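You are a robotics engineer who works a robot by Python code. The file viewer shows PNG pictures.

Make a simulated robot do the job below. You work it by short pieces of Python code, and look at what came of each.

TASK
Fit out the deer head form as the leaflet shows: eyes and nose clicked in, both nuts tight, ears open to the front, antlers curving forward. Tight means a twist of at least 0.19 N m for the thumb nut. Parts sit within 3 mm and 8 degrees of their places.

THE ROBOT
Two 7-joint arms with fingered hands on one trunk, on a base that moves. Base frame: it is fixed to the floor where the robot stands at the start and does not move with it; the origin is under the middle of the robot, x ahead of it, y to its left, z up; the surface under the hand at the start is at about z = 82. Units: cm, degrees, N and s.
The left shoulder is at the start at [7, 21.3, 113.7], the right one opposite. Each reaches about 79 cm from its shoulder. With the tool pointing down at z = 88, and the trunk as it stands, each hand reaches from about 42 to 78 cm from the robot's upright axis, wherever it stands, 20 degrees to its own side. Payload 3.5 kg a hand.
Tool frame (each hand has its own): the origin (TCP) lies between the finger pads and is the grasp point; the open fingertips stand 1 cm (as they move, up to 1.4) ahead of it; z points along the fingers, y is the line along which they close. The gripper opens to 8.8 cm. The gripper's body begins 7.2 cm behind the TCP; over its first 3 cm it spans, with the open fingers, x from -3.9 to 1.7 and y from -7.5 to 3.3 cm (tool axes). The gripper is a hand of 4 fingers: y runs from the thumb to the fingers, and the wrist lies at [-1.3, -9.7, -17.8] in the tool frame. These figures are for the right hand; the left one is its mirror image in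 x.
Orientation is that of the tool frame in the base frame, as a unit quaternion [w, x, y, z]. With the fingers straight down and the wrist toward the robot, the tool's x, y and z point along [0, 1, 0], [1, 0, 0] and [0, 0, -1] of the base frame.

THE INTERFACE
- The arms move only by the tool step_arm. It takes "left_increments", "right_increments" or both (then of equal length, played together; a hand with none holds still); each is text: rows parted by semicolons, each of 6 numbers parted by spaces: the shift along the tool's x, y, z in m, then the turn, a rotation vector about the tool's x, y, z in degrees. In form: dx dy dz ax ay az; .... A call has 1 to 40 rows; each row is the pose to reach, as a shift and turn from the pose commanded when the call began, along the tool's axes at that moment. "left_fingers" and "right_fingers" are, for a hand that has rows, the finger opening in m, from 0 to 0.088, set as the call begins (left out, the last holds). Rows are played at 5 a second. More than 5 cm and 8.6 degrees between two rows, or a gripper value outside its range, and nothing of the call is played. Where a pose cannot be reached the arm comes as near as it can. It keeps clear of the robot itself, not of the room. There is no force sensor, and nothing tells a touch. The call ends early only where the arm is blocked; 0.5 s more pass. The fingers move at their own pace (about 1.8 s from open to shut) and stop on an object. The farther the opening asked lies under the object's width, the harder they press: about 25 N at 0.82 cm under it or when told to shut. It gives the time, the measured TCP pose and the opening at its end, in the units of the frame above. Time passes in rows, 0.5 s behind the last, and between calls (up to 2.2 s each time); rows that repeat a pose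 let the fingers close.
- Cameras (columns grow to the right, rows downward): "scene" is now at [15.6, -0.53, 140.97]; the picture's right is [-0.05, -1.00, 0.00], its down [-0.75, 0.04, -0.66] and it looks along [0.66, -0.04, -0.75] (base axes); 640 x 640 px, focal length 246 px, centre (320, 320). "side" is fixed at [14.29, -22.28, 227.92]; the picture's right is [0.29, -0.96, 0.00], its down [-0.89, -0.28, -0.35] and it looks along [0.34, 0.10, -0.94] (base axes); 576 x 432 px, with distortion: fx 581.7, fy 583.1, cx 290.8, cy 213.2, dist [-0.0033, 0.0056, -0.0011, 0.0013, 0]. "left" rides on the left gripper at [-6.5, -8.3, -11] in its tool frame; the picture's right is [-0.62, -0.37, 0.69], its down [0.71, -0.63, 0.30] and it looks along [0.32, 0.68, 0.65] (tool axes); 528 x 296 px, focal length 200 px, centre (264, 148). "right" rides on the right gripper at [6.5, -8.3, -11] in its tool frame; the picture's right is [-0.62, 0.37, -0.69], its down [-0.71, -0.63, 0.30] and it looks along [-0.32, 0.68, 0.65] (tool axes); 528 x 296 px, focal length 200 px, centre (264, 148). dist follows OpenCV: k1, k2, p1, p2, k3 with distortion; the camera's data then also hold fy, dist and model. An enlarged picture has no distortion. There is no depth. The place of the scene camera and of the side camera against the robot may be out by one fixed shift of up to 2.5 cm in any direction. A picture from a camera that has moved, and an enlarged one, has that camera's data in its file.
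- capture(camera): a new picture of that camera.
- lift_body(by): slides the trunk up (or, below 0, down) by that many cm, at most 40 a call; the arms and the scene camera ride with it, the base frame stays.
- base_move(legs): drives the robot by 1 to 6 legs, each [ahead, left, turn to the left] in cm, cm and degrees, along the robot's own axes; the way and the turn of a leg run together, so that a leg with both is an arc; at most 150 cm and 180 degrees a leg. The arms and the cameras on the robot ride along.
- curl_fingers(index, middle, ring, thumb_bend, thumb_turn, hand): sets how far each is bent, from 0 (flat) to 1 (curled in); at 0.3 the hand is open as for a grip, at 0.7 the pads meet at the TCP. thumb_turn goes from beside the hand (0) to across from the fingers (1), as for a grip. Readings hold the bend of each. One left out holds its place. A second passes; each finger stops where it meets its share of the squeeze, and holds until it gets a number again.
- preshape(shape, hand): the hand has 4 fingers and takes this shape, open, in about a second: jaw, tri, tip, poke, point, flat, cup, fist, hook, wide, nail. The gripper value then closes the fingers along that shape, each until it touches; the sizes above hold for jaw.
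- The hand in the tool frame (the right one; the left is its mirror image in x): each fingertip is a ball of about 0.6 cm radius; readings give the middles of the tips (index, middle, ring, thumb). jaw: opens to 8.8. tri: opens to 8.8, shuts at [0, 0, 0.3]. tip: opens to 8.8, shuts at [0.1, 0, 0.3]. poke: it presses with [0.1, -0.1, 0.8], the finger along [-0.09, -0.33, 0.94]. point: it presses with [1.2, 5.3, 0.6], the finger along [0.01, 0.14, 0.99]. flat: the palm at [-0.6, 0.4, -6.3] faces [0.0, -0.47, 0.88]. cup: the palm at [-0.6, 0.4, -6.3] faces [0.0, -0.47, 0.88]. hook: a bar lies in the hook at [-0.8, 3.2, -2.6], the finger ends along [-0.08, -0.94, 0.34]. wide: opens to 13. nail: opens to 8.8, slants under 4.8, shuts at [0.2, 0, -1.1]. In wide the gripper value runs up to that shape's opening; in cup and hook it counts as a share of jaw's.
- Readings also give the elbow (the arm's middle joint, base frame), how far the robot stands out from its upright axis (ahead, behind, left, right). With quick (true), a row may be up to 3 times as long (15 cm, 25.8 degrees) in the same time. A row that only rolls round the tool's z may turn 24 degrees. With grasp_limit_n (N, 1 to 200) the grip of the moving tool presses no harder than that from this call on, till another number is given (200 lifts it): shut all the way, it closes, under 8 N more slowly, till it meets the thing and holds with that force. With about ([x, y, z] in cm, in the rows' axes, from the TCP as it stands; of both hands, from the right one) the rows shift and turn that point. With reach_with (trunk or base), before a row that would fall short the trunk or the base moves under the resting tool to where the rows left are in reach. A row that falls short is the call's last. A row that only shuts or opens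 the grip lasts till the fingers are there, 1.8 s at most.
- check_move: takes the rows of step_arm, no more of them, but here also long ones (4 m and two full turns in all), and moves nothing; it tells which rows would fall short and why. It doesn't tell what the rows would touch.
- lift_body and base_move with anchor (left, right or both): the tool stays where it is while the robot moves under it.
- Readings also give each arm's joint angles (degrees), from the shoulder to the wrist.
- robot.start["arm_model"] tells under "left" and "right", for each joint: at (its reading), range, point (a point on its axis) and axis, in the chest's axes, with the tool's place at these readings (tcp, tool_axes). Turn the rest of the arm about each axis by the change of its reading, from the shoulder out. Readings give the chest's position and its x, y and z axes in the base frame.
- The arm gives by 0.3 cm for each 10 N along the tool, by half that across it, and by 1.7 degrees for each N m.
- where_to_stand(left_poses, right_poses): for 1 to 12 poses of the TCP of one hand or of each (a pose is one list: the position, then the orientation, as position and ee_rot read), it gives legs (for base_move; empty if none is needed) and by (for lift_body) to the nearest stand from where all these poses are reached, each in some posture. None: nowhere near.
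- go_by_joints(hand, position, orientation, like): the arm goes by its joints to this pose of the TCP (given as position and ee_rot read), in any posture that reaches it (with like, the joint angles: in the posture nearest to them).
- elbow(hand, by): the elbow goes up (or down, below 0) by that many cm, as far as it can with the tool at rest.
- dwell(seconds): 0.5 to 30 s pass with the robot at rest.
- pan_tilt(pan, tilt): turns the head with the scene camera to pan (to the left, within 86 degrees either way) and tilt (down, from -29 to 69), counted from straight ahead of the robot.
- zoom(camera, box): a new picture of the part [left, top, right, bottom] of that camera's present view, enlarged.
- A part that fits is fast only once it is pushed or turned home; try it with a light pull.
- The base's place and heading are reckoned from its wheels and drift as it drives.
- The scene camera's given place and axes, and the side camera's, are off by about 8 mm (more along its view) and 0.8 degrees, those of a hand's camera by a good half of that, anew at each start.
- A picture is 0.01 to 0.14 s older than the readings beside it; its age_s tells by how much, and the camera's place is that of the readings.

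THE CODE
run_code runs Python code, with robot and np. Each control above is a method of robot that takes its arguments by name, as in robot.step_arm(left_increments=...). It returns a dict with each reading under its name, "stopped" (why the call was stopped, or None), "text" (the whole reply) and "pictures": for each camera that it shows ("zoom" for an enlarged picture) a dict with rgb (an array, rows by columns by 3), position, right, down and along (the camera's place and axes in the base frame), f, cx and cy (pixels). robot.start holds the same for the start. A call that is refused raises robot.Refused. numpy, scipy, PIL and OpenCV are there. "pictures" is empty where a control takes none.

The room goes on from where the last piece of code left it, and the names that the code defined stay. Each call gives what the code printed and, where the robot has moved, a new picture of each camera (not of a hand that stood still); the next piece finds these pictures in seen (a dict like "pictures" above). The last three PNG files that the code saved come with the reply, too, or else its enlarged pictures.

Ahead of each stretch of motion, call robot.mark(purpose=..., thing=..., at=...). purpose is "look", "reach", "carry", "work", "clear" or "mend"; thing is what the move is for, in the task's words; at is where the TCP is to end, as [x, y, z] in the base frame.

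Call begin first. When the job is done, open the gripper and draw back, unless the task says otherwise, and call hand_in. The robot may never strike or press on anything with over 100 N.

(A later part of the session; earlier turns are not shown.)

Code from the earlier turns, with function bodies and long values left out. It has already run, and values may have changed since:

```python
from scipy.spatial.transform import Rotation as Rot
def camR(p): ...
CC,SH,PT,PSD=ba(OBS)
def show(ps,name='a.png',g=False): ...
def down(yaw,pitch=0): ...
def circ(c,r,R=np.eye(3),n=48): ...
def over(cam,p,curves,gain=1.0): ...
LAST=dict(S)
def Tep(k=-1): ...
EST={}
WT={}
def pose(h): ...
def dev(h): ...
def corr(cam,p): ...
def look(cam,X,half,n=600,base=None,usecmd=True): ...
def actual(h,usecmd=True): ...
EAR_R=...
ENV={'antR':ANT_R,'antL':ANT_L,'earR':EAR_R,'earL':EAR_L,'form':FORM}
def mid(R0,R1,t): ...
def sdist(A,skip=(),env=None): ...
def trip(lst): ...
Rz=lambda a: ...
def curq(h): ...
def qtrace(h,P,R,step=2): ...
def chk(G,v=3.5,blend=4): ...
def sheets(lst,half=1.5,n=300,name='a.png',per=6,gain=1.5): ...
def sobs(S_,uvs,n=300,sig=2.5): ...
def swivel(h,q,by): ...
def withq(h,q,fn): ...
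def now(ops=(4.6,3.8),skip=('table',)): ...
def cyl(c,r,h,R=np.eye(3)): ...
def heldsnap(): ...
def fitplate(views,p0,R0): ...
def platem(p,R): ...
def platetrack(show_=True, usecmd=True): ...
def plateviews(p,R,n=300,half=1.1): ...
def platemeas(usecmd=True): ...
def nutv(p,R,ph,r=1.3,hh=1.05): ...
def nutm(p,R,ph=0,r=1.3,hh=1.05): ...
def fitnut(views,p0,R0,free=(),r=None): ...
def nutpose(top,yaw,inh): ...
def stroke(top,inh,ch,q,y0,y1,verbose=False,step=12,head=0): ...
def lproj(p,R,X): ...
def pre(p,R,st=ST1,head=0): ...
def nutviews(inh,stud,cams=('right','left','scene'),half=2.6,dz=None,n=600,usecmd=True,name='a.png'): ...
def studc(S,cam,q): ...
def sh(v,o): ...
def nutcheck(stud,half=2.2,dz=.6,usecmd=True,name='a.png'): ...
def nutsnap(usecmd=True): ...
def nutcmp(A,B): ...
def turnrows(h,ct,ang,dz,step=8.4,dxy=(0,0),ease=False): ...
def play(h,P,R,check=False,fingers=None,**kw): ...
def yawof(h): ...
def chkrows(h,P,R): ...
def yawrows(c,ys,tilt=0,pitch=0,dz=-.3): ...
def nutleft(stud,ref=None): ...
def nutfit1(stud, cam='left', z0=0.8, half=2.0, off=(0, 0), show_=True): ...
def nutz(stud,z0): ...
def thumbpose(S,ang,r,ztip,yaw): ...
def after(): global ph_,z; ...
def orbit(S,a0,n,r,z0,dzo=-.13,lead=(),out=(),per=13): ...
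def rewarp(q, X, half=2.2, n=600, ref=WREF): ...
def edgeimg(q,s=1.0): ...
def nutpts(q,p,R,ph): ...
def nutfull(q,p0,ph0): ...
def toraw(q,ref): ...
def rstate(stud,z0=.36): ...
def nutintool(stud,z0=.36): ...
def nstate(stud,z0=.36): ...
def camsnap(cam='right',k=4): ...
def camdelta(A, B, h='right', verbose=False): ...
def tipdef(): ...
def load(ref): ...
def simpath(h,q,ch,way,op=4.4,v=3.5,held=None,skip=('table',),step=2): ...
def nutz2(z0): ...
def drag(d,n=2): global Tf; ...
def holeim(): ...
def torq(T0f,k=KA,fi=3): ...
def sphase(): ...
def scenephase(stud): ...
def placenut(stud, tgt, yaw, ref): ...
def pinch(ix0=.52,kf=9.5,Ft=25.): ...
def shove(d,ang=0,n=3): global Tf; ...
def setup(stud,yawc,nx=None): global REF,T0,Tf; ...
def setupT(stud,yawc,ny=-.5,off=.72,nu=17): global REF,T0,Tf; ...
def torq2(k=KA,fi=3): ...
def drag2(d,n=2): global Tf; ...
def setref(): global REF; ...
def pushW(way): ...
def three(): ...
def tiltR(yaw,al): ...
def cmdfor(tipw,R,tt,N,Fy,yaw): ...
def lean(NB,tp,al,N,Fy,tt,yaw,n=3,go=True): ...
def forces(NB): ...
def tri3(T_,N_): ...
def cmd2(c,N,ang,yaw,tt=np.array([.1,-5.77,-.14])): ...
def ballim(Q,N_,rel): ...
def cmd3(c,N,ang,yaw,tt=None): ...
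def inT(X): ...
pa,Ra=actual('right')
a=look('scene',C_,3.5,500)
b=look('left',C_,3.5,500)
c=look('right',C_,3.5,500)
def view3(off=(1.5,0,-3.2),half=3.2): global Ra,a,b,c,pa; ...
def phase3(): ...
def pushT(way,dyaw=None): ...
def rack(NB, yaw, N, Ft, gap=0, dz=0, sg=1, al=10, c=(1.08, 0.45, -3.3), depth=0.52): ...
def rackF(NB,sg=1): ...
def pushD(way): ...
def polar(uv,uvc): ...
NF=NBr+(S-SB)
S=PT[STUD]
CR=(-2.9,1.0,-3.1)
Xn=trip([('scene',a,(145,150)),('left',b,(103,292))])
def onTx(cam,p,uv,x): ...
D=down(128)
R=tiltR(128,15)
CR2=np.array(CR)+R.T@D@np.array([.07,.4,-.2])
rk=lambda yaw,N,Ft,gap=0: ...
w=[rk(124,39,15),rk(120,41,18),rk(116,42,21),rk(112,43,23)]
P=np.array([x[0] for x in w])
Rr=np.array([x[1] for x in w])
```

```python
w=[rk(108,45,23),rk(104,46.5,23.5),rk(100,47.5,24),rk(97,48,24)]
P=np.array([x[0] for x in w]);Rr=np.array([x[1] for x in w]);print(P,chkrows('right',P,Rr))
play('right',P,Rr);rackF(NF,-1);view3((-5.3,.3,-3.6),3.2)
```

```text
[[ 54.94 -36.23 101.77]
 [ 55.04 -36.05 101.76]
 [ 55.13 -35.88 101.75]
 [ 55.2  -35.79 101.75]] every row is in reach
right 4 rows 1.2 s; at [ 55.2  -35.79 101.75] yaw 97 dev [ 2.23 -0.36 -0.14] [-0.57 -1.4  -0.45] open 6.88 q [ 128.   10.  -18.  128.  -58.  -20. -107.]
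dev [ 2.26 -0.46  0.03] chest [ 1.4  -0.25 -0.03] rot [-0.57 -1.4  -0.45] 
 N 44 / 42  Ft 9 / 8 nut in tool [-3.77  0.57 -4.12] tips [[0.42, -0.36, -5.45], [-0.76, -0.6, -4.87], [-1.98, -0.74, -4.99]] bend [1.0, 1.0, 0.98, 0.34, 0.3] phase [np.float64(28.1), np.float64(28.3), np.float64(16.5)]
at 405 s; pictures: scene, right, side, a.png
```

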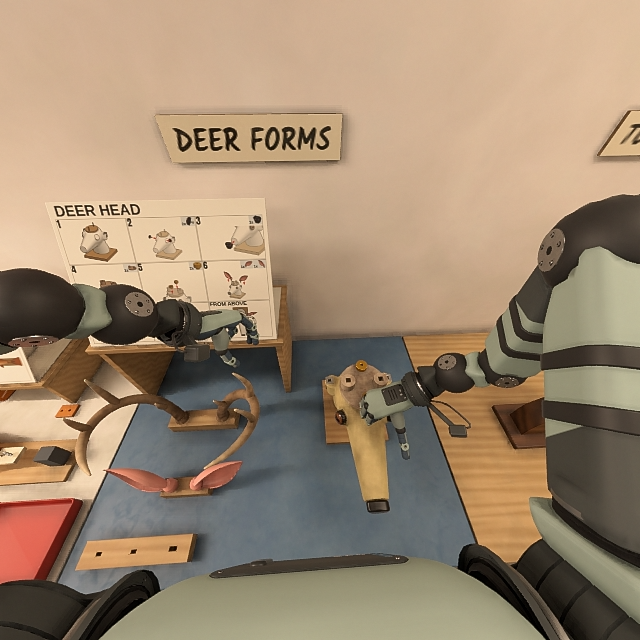

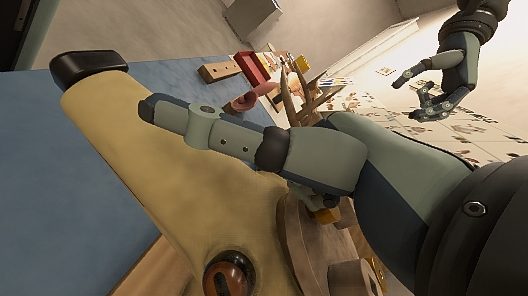

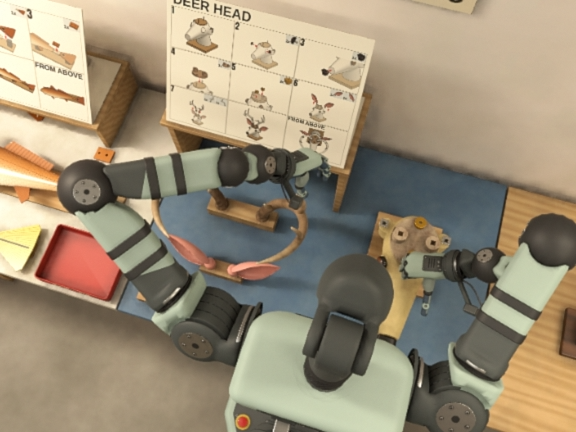

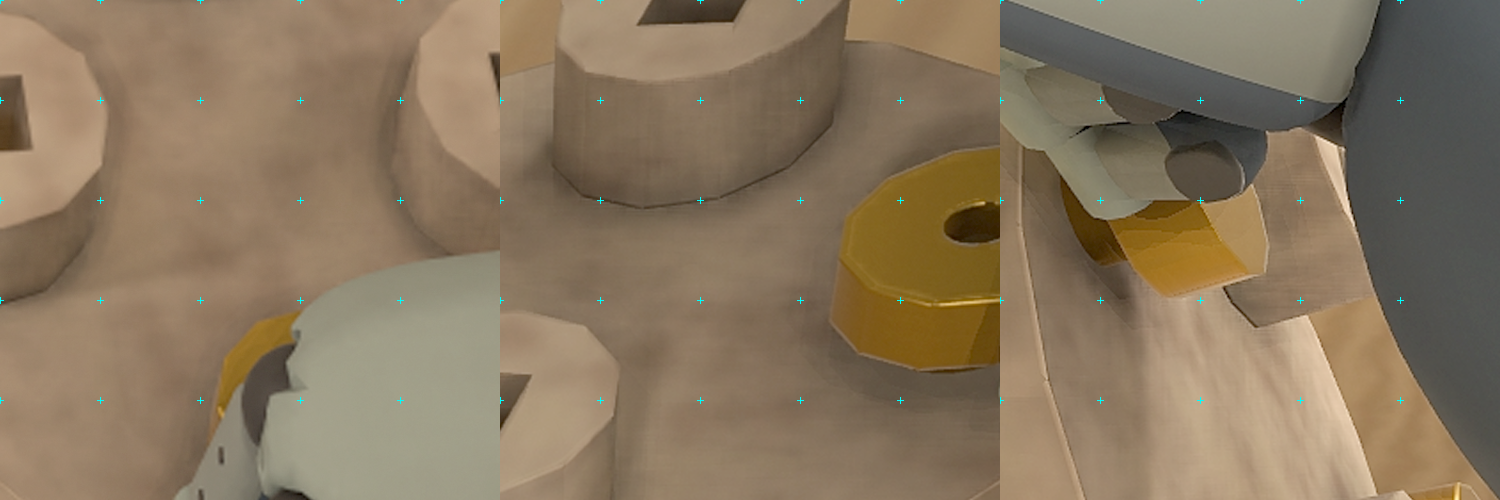

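```python
w=[rk(92,51,24.5),rk(87,54,25),rk(82,57,25.5),rk(78,59,26),rk(74,60,26),rk(70,60,26),rk(66,60,26)]
P=np.array([x[0] for x in w]);Rr=np.array([x[1] for x in w]);print(P,chkrows('right',P,Rr))
for pp,rr in zip(P,Rr):
    pp=pp+down(yawof('right'))@[2.6,-.5,0]
    A=np.array([np.r_[pp+rr@np.array(x[:3]),x[3]] for x in [(7.7,-3.8,-3.4,.8),(5,-3.3,-5.3,.9),(-2.4,1.6,-2.95,.8),(-2.2,-.5,-3.5,.8),(.7,1.2,-3.1,.8)]])
    E=dict(form=ENV['form'],eye=np.array([[55.26,-42.4,99.7,1.7],[55.26,-30.8,99.7,1.7]]),boss=np.array([[60.75,-40.1,105,2.0],[60.75,-32.9,105,2.0]]));print(np.round(sdist(A,env=E),1))
```

```text
[[ 55.43 -35.62 101.74]
 [ 55.68 -35.48 101.73]
 [ 55.95 -35.37 101.72]
 [ 56.15 -35.31 101.71]
 [ 56.29 -35.28 101.71]
 [ 56.38 -35.25 101.71]
 [ 56.47 -35.22 101.71]] every row is in reach
[5.4 6.4 0.7 0.8 3.3]
[5.  6.2 0.4 0.8 3.2]
[4.7 6.  0.1 0.7 3. ]
[ 4.5  5.9 -0.1  0.7  2.8]
[ 4.4  5.8 -0.3  0.8  2.6]
[ 4.3  5.7 -0.5  0.9  2.5]
[ 4.2  5.6 -0.7  1.   2.4]
at 405 s; pictures: scene, side
```

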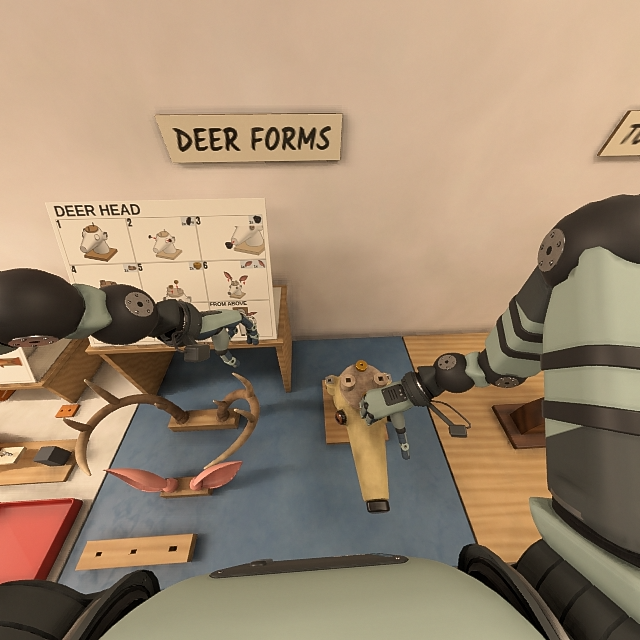

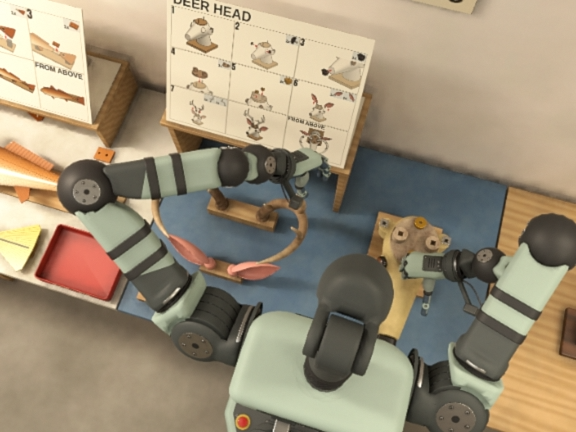

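```python
play('right',P[:3],Rr[:3]);rackF(NF,-1)
def viewN(half=2.6):
    global a,b,c,pa,Ra
    pa,Ra=actual('right');C_=S+[-.5,0,0]
    a=look('scene',C_,half,500);b=look('left',C_,half,500);c=look('right',C_,half,500)
    show([over('scene',a,[],1.6),over('left',b,[],1.6),over('right',c,[],1.6)],g=True)
viewN()
```

```text
right 3 rows 0.8 s; at [ 55.95 -35.37 101.72] yaw 82 dev [ 2.87 -0.69 -0.13] [ -0.87   1.01 -10.04] open 6.88 q [ 129.   11.  -19.  133.  -58.  -14. -109.]
STOPPED stopped in row 3 (right hand): the arm was blocked; the commanded pose is now the measured one time: 406.3
left_position: [61.98, -11.78, 116.88]
left_ee_rot: [0.071, 0.835, 0.534, -0.11]
left_opening: 4.05
left_shape: tri
left_bend: [0.52, 0.52, 0.95, 0.53, 1.0]
left_fingertips: [[-0.72, 2.55, 0.25], [0.83, 2.52, 0.26], [2.1, -0.56, -4.72], [0.04, -2.64, 0.19]]
left_joint angles: [147.3, 51.6, 50.2, 133.0, 40.2, -6.1, -25.8]
left_elbow: [40.09, 19.26, 143.06]
right_position: [52.64, -35.19, 101.66]
right_ee_rot: [0.012, -0.021, 0.99, 0.137]
right_opening: 6.88
right_shape: fingers
right_bend: [1.0, 1.0, 0.97, 0.34, 0.3]
right_fingertips: [[0.42, -0.36, -5.45], [-0.76, -0.6, -4.87], [-1
dev [ 0.02 -0.08  0.07] chest [ 0.19  0.04 -0.06] rot [0. 0. 0.] 
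 N 0 / 6  Ft 2 / -1 nut in tool [-3.91  0.21 -4.24] tips [[0.42, -0.36, -5.45], [-0.76, -0.6, -4.87], [-1.99, -0.71, -4.96]] bend [1.0, 1.0, 0.97, 0.34, 0.3] phase [np.float64(1.3), np.float64(28.7), np.float64(25.6)]
at 406 s; pictures: scene, right, left, side, a.png
```

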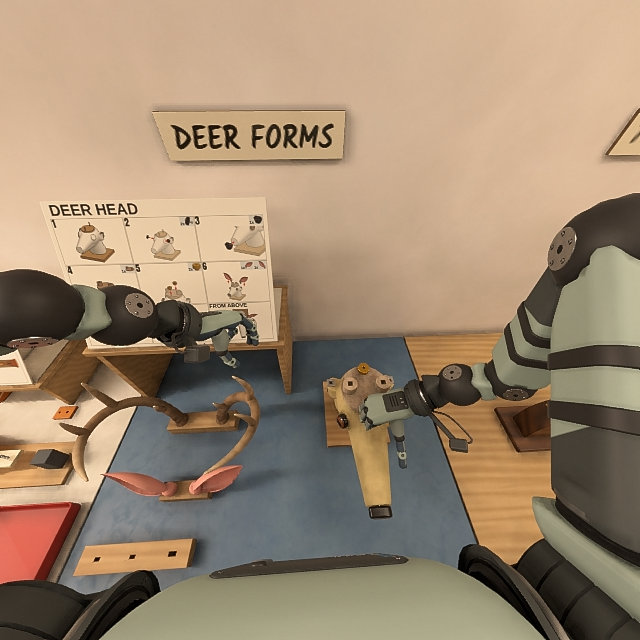

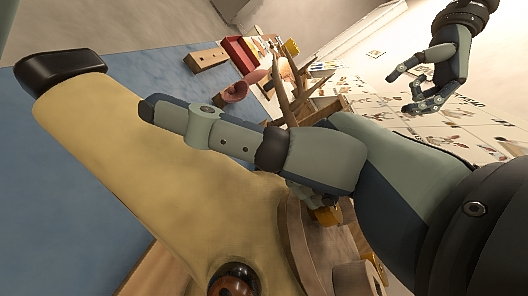

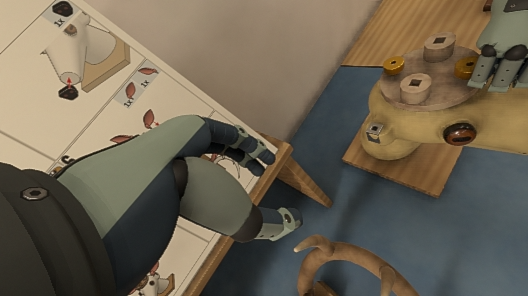

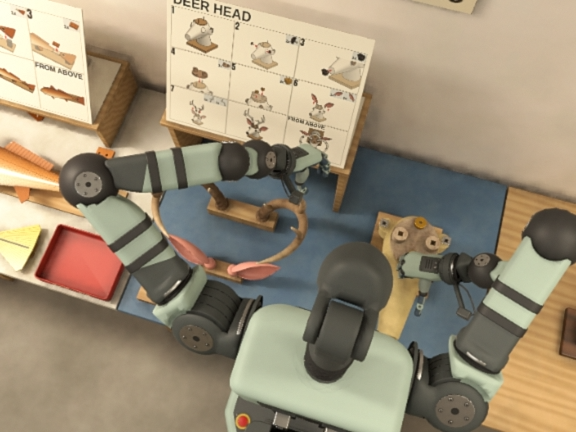

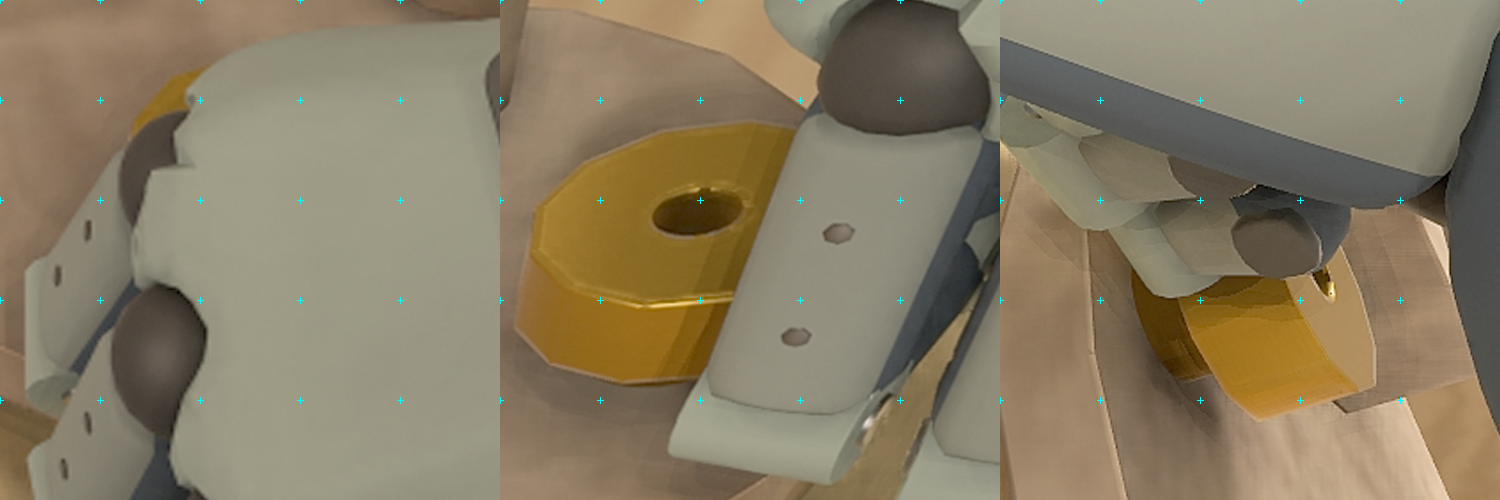

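```python
robot.mark(purpose='mend',thing='first thumb nut',at=[52.6,-36.6,101.9])
YW=116;p0,R0=pose('right')
CD=np.array([-2.6,-.2,-3.65])   # side of the ring finger's end knuckle
rd_=lambda yaw,N,Ft,gap=0:rack(NF,yaw,N,Ft,gap,0,sg=-1,al=15,c=CD,depth=.45)
pg,Rg=rd_(YW,0,0,.9);print(p0,yawof('right'),pg,tiltR(YW,15).T@(NF-pg))
P=np.array([p0+down(92)@[.6,0,0],(p0+pg)/2+down(104)@[.45,0,0],pg+down(112)@[.1,0,0],pg]);Rr=np.array([mid(R0,Rg,k) for k in(.2,.5,.8,1)])
print(P,chkrows('right',P,Rr));play('right',P,Rr);print(LAST['right_fingertips'],LAST['chest position'],phase3());view3((-3.2,0,-3.5),2.8)
```

```text
[ 53.01 -35.67 101.66] 92.4217966451092 [ 52.03 -37.64 101.92] [-4.77 -0.08 -4.08]
[[ 52.41 -35.69 101.66]
 [ 52.08 -36.77 101.79]
 [ 51.93 -37.68 101.92]
 [ 52.03 -37.64 101.92]] every row is in reach
right 4 rows 1.3 s; at [ 52.03 -37.64 101.92] yaw 116 dev [-0.71 -0.55 -0.05] [0.07 0.74 0.24] open 6.88 q [ 128.    6.  -17.  120.  -58.  -36. -111.]
[[0.42, -0.36, -5.45], [-0.76, -0.6, -4.87], [-2.05, -0.56, -4.63], [7.68, -3.77, -3.37]] [21.4, -23.83, 127.03] [np.float64(27.8), np.float64(29.6), np.float64(20.5)]
at 408 s; pictures: scene, right, side, a.png
```

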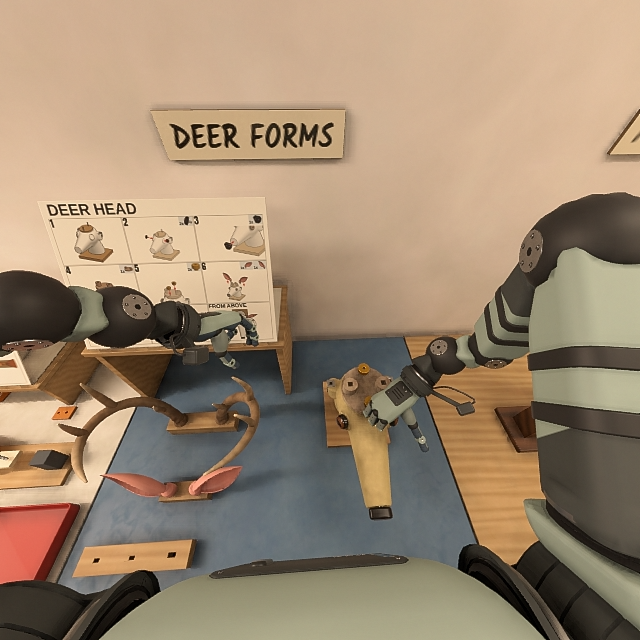

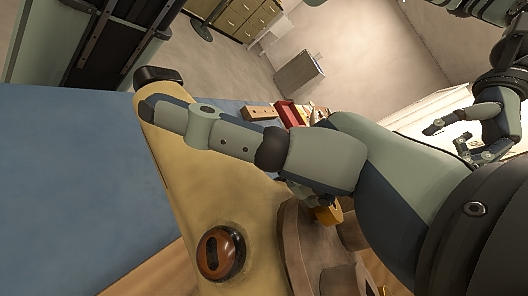

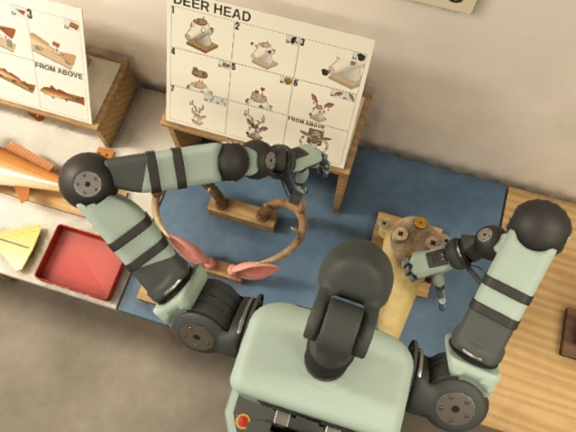

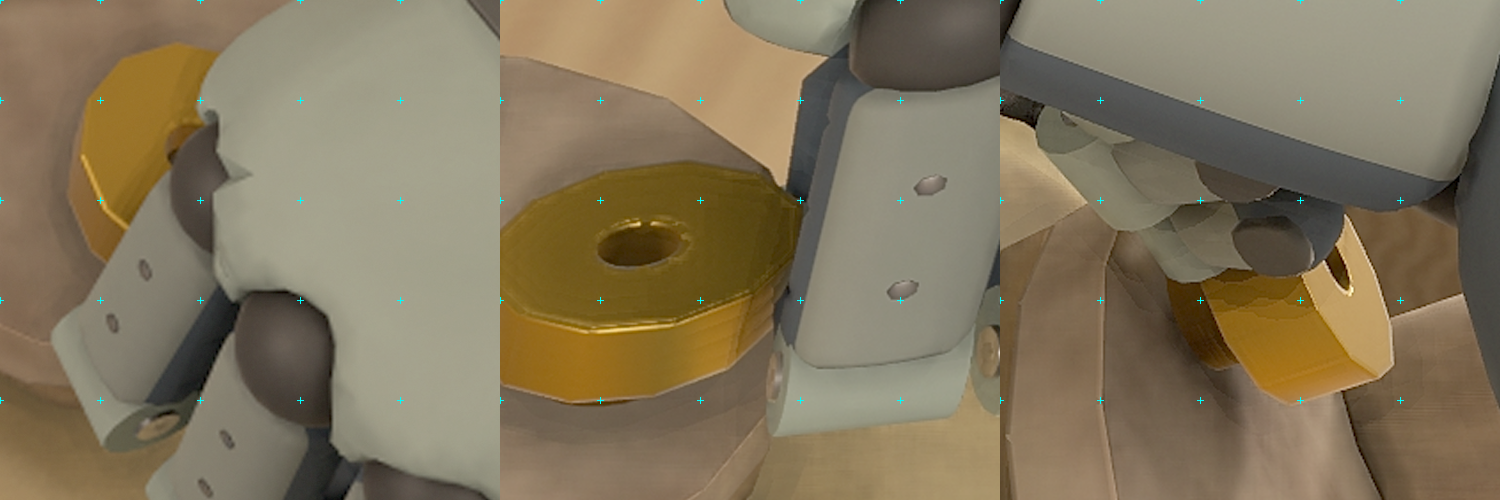

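```python
robot.mark(purpose='work',thing='first thumb nut',at=[54.9,-37.6,102.1])
def rezero(h='right'):
    p,R=pose(h);dv,rv=dev(h);Rt,t=Tep();EST[h]=(Rt.T@(p+R@dv-t),Rt.T@R@Rot.from_rotvec(np.radians(rv)).as_matrix());WT[h]=1
rezero();setref()
YW=100;CP=np.array([-2.72,1.98+.1,-2.92])
def rp(yaw,N,Ft,gap=0):
    p,R=rack(NF,yaw,N,Ft,gap,0,sg=-1,al=15,c=CP,depth=.62);return p+down(yaw)@[0.002*N,.006*Ft,0],R
p0,R0=pose('right');w=[rp(YW,0,0,.45),rp(YW,0,0,.1),rp(YW,8,1),rp(YW,18,3),rp(YW,28,6),rp(YW,36,8),rp(YW,42,10)]
P=np.array([(p0+w[0][0])/2+down(108)@[.25,0,0]]+[x[0] for x in w]);Rr=np.array([mid(R0,w[0][1],.5)]+[x[1] for x in w]);Rr[0]=mid(R0,w[0][1],.48);Rr[1]=mid(R0,w[0][1],.92)
print(p0,P,chkrows('right',P,Rr));play('right',P,Rr);rackF(NF,-1);viewN()
```

```text
[ 52.9  -37.82 101.82] [[ 52.54 -38.28 101.84]
 [ 52.66 -38.58 101.86]
 [ 53.   -38.52 101.86]
 [ 53.5  -38.36 101.85]
 [ 53.99 -38.13 101.83]
 [ 54.46 -37.83 101.81]
 [ 54.85 -37.62 101.79]
 [ 55.13 -37.43 101.78]] every row is in reach
right 8 rows 1.8 s; at [ 55.13 -37.43 101.78] yaw 100 dev [ 2.1  -0.38 -0.02] [-0.5  -0.85 -0.64] open 6.87 q [ 129.   11.  -19.  126.  -57.  -25. -108.]
dev [ 2.1  -0.37  0.08] chest [ 1.22 -0.19 -0.02] rot [-0.5  -0.85 -0.64] 
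 N 41 / 37  Ft 7 / 6 nut in tool [-3.9   1.96 -3.76] tips [[0.42, -0.36, -5.45], [-0.76, -0.6, -4.87], [-2.24, -0.64, -4.95]] bend [1.0, 1.0, 0.97, 0.34, 0.3] phase [np.float64(0.1), np.float64(29.0), np.float64(20.2)]
at 409 s; pictures: scene, right, left, side, a.png
```

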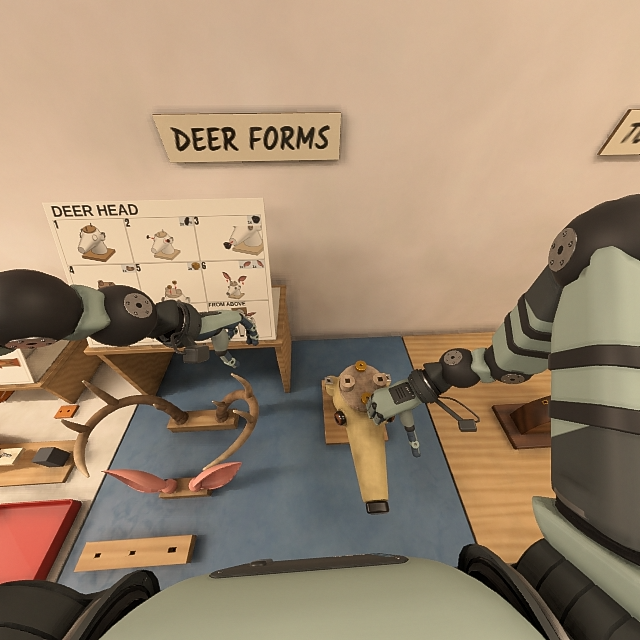

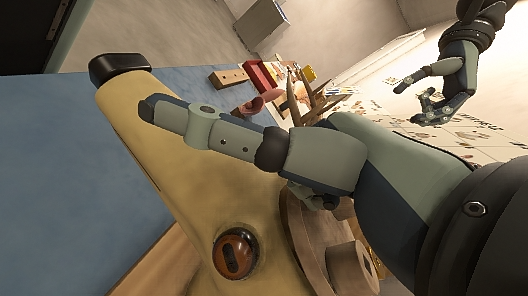

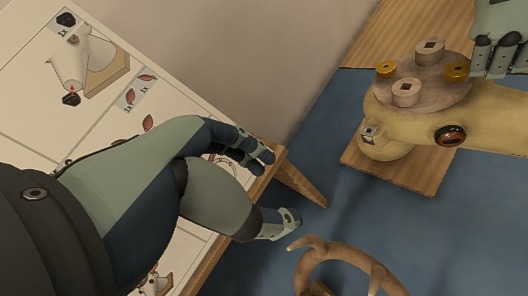

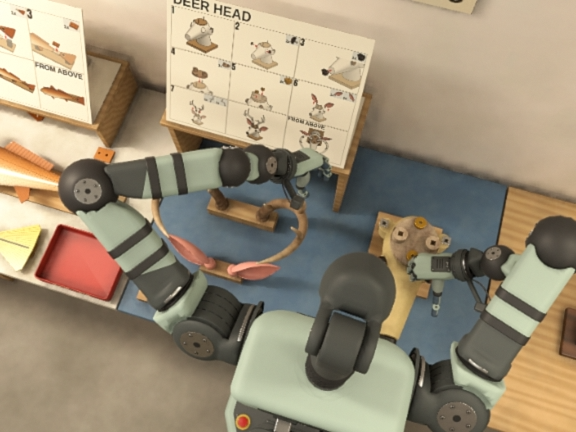

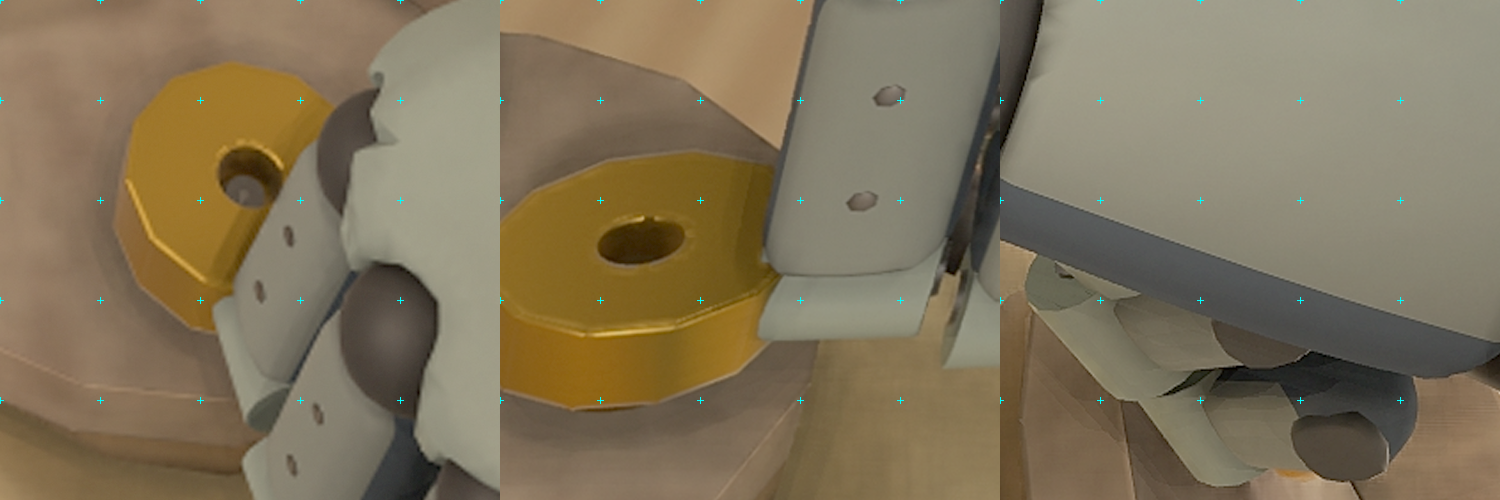

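```python
pushD([[-.08,.2,0],[-.14,.42,0],[-.16,.62,0]]);rackF(NF,-1);viewN()
```

```text
right 3 rows 1.1 s; at [ 55.18 -36.79 101.78] yaw 100 dev [ 2.13 -0.2   0.02] [-0.58 -1.33 -0.58] open 6.88 q [ 128.   11.  -18.  126.  -57.  -24. -108.]
dev [ 2.13 -0.19  0.07] chest [ 1.34 -0.21  0.01] rot [-0.58 -1.33 -0.58] 
 N 42 / 40  Ft 4 / 6 nut in tool [-3.78  1.19 -3.96] tips [[0.42, -0.36, -5.45], [-0.76, -0.6, -4.87], [-2.13, -0.8, -4.94]] bend [1.0, 1.0, 0.98, 0.34, 0.3] phase [np.float64(22.6), np.float64(23.8), np.float64(18.3)]
at 410 s; pictures: scene, right, side, a.png
```

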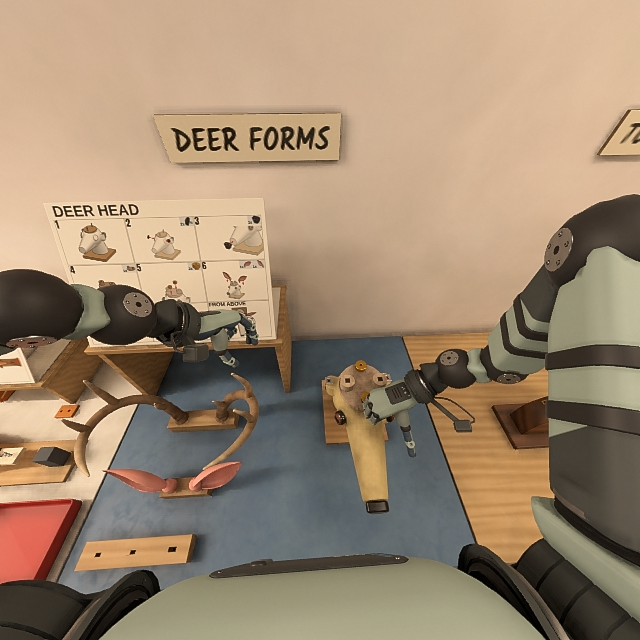

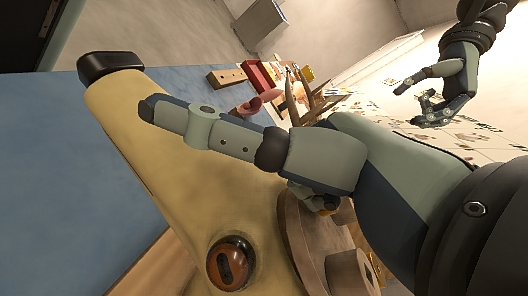

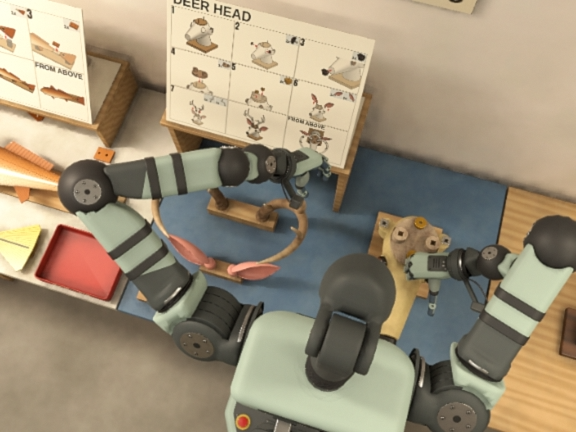

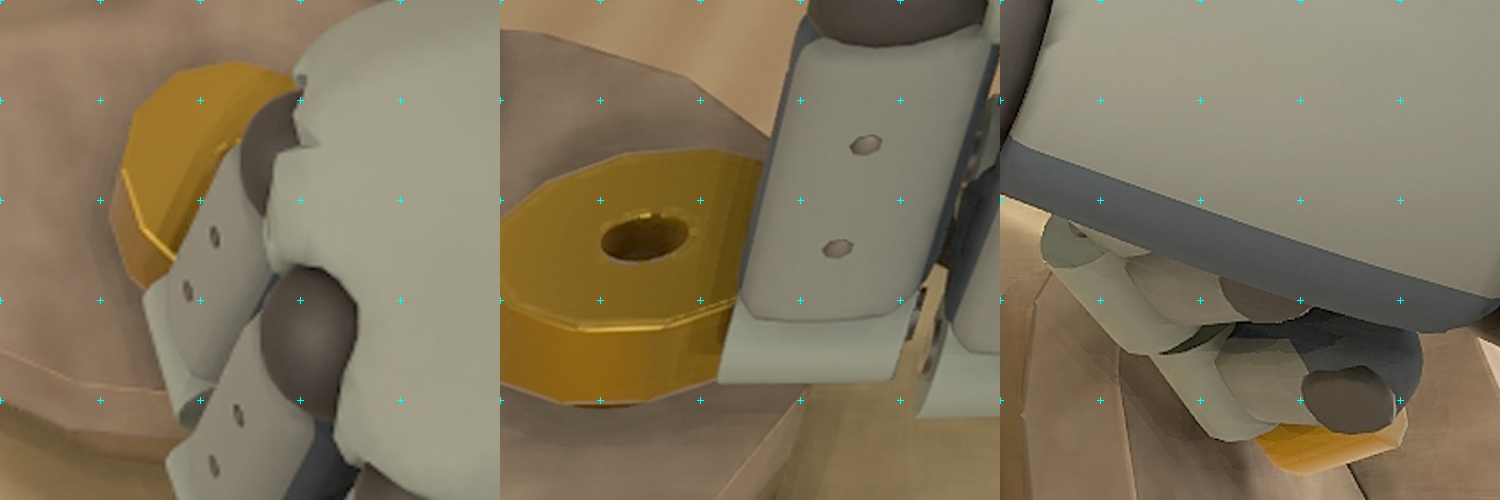

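```python
pushD([[-.08,.15,0],[-.15,.3,0],[-.17,.42,0]]);rackF(NF,-1);viewN()
```

```text
right 3 rows 0.7 s; at [ 55.27 -36.35 101.78] yaw 100 dev [ 2.39 -0.27 -0.27] [-0.45 -1.36 -0.23] open 6.87 q [ 128.   11.  -18.  126.  -57.  -23. -107.]
dev [ 2.39 -0.33 -0.19] chest [ 1.5  -0.31 -0.03] rot [-0.45 -1.36 -0.23] 
 N 47 / 45  Ft 6 / 9 nut in tool [-3.87  0.85 -3.78] tips [[0.42, -0.36, -5.45], [-0.76, -0.6, -4.87], [-2.13, -0.8, -4.94]] bend [1.0, 1.0, 0.98, 0.34, 0.3] phase [np.float64(22.1), np.float64(23.5), np.float64(5.0)]
at 411 s; pictures: scene, side, a.png
```

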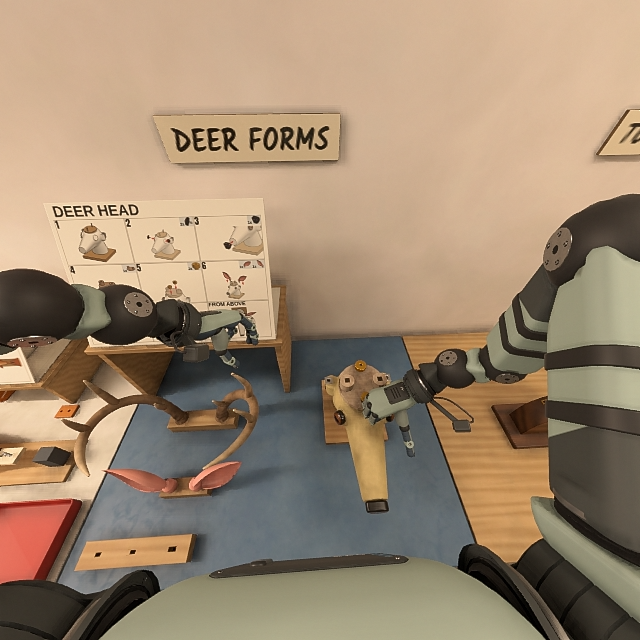

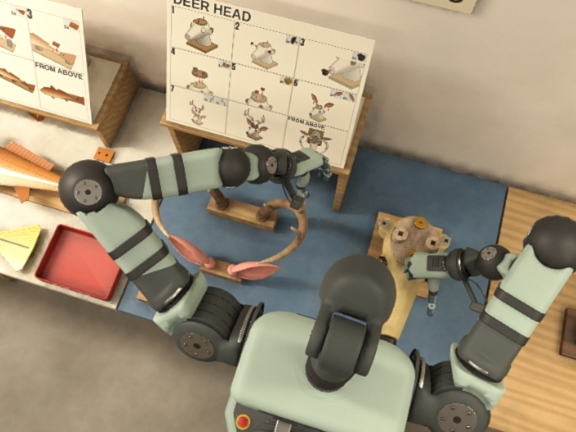

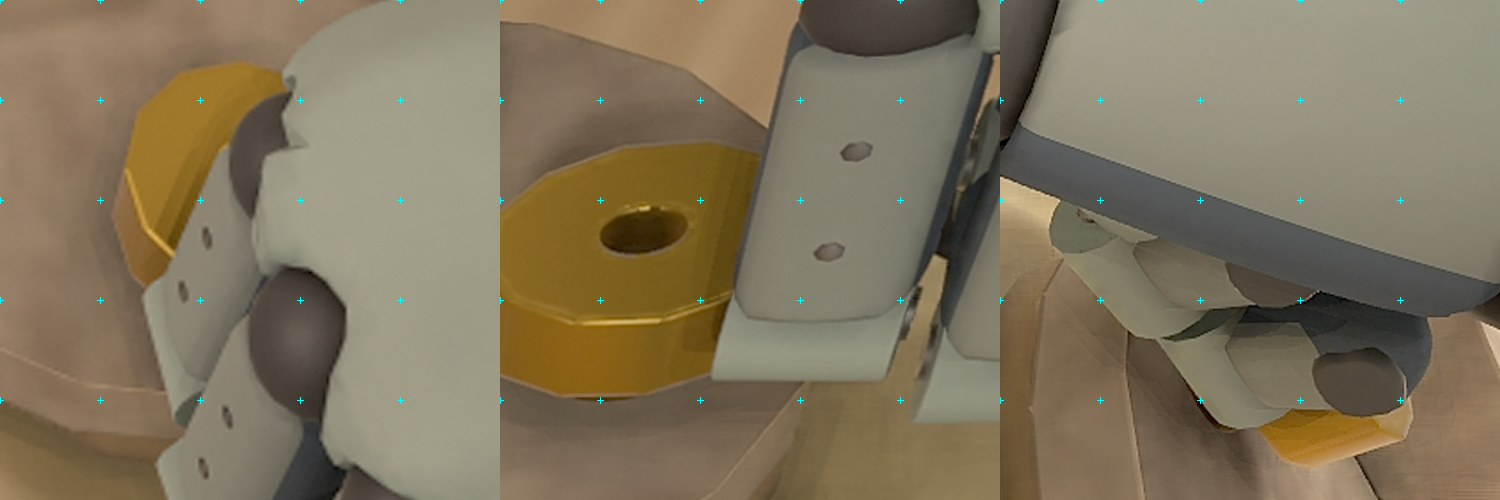

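```python
a=look('scene',[47,6,88],11,700);b=look('side',[47,6,88],16,700)
show([over('scene',a,[],1.3),over('side',b,[],1.2)],g=True)
print(EAR_R)
print({k:np.round(v,2) for k,v in PT.items()})
```

```text
[[47.    2.9  85.5   1.5 ]
 [47.    2.9  86.25  1.5 ]
 [47.    2.9  87.    1.5 ]
 [47.    2.   87.    1.2 ]
 [47.2   1.25 87.38  1.47]
 [47.4   0.5  87.75  1.75]
 [47.6  -0.25 88.12  2.02]
 [47.8  -1.   88.5   2.3 ]
 [47.92 -1.6  88.86  2.38]
 [48.04 -2.2  89.22  2.46]
 [48.16 -2.8  89.58  2.54]
 [48.28 -3.4  89.94  2.62]
 [48.4  -4.   90.3   2.7 ]
 [48.48 -4.6  90.7   2.5 ]
 [48.56 -5.2  91.1   2.3 ]
 [48.64 -5.8  91.5   2.1 ]
 [48.72 -6.4  91.9   1.9 ]
 [48.8  -7.   92.3   1.7 ]
 [48.87 -7.68 92.77  1.23]
 [48.93 -8.37 93.23  0.77]
 [49.   -9.05 93.7   0.3 ]]
{'L0i': array([ 56.16,  16.9 , 122.95]), 'L0m': array([ 56.25,  18.36, 122.85]), 'L0r': array([ 56.21,  19.76, 123.19]), 'L0t': array([ 46.2 ,  17.45, 123.01]), 'R0i': array([ 58.85, -15.74, 127.22]), 'R0m': array([ 58.92, -17.22, 127.12]), 'R0r': array([ 58.92, -18.56, 127.44]), 'R0t': array([ 48.8 , -16.28, 127.33]), 'antLt1': array([61.49, 12.92, 97.91]), 'antLt2': array([ 61.31,  20.77, 110.22]), 'antLt3': array([ 54.26,  21.97, 108.56]), 'antLtip': array([ 45.96,  16.3 , 102.51]), 'antRt1': array([61.5 , -0.91, 97.91]), 'antRt2': array([ 61.27,  -8.72, 110.22]), 'antRt3': array([ 54.25,  -9.9 , 108.56]), 'antRtip': array([ 45.93,  -4.29, 102.5 ]), 'arackBR': array([64.81, -3.01, 85.75]), 'arackFL': array([60.39, 15.  , 85.75]), 'arackFR': array([60.41, -3.02, 85.75]), 'baseBL': array([ 73.74, -28.16,  83.39]), 'baseBR': array([ 73.72, -45.09,  83.39]), 'baseFL': array([ 54.82, -28.15,  83.38]), 'baseFR': array([ 54.79, -45.02,  83.4 ]), 'earL': array([ 64.7 , -29.25,  99.46]), 'earLtip': array([48.79, 20.9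 , 93.98]), 'earR': array([ 64.74, -43.88,  99.45]), 'earRtip': array([48.84, -8.98, 93.98]), 'erackFL': array([44.88, 11.57, 84.89]), 'erackFR': array([44.84,  0.44, 84.89]), 'eyeL': array([ 55.24, -31.29,  99.69]), 'eyeR': array([ 55.26, -41.88,  99.68]), 'nosL': array([36.1 ,  6.54, 86.4 ]), 'nosR': array([36.1 ,  4.46, 86.4 ]), 'nose': array([ 40.09, -36.61,  95.8 ]), 'nut1': array([ 84.7 , -22.71,  83.71]), 'nut2': array([ 81.57, -33.15,  83.71]), 'plH1': array([76.52, -0.74, 83.14]), 'plH2': array([83.17, -5.24, 83.14]), 'plS1': array([81.83, -0.01, 85.41]), 'plS2': array([77.79, -5.97, 85.41]), 'pupil1': array([35.55, 20.55, 85.87]), 'pupil2': array([35.56, 13.5 , 85.87]), 'rackBL': array([37.73, 24.01, 84.57]), 'rackBR': array([37.75,  2.01, 84.56]), 'rackFL': array([33.34, 24.01, 84.56]), 'rackFR': array([33.36,  1.95, 84.56]), 'shelfR': array([ 70.06, -18.41, 108.72]), 'studB_bot': array([ 64.66, -36.56, 102.78]), 'studB_top': array([ 64.67, -36.56, 105.37]), 'studF_bot': array([ 56.68, -36.59, 102.79]), 'studF_top': array([ 56.68, -36.58, 105.36]), 'L1i': array([34.95, 17.75, 88.34]), 'L1m': array([36.34, 17.69, 88.41]), 'R2i': array([35.41, 16.21, 88.06]), 'R2t': array([35.49, 11.17, 88.21]), 'hole1': array([35.54, 20.52, 84.56]), 'p1H1': array([ 56.5 , -36.13, 108.14]), 'p1H2': array([ 64.5 , -36.57, 108.19]), 'p1S2': array([ 60.29, -40.01, 110.31])}
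at 411 s; pictures: a.png
```

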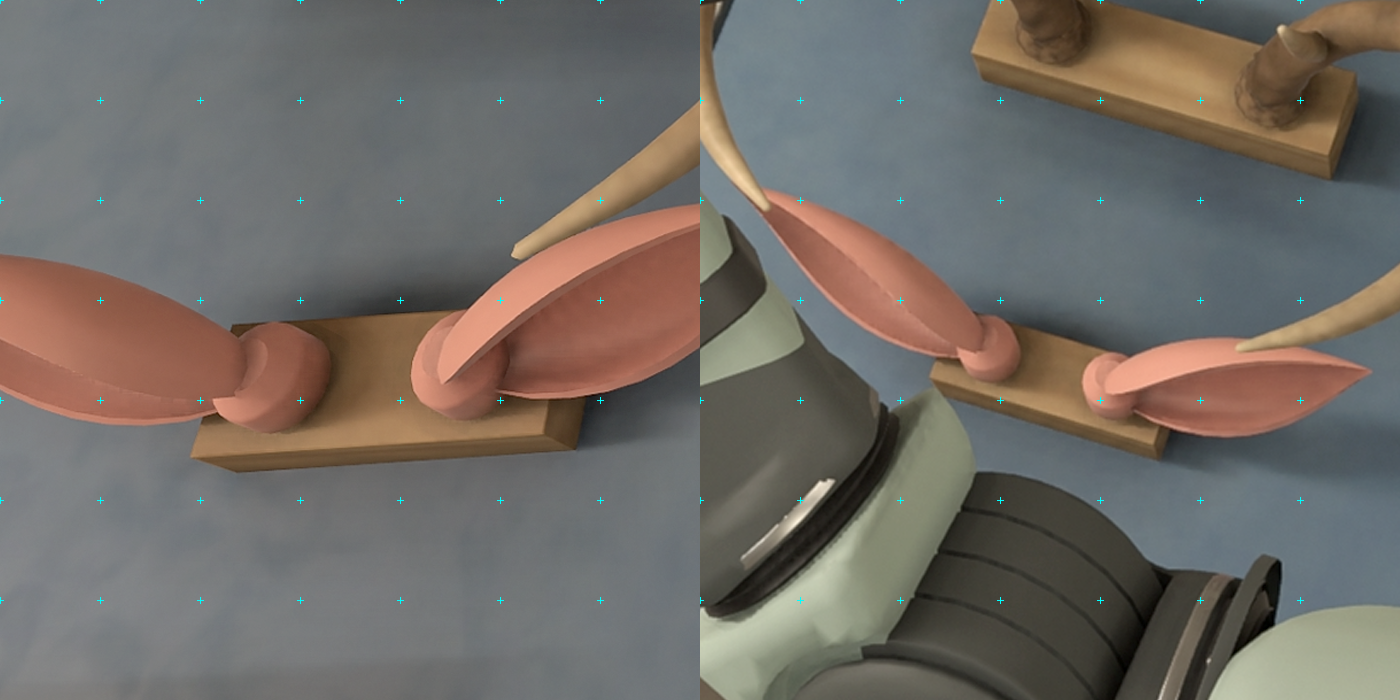

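```python
a=look('scene',[47,6,86],6,750);b=look('side',[47,6,86],6,750)
def prof(c,P): return [circ([c[0],c[1],z],r) for z,r in P]
PR=[(84.9,1.25),(85.9,1.55),(86.6,1.5),(87.5,1.0)]
cv=prof((47,2.9),PR)+prof((47,9.06),PR)
show([over('scene',a,cv,1.3),over('side',b,cv,1.2)],g=True)
show([over('scene',a,[],1.3),over('side',b,[],1.2)],'b.png',g=True)
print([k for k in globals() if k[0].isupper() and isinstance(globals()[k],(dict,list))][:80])
```

```text
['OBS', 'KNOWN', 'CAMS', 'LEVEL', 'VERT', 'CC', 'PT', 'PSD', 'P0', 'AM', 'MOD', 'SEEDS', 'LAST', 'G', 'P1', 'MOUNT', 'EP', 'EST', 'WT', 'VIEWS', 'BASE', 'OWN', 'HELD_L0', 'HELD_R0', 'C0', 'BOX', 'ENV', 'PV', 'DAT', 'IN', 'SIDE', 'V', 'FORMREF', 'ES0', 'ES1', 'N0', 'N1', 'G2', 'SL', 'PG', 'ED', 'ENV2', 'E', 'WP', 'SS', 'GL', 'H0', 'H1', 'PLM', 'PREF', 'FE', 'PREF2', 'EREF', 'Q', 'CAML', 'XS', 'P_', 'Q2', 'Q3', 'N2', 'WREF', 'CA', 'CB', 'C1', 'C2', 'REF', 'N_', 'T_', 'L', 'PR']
at 411 s; pictures: a.png, b.png
```

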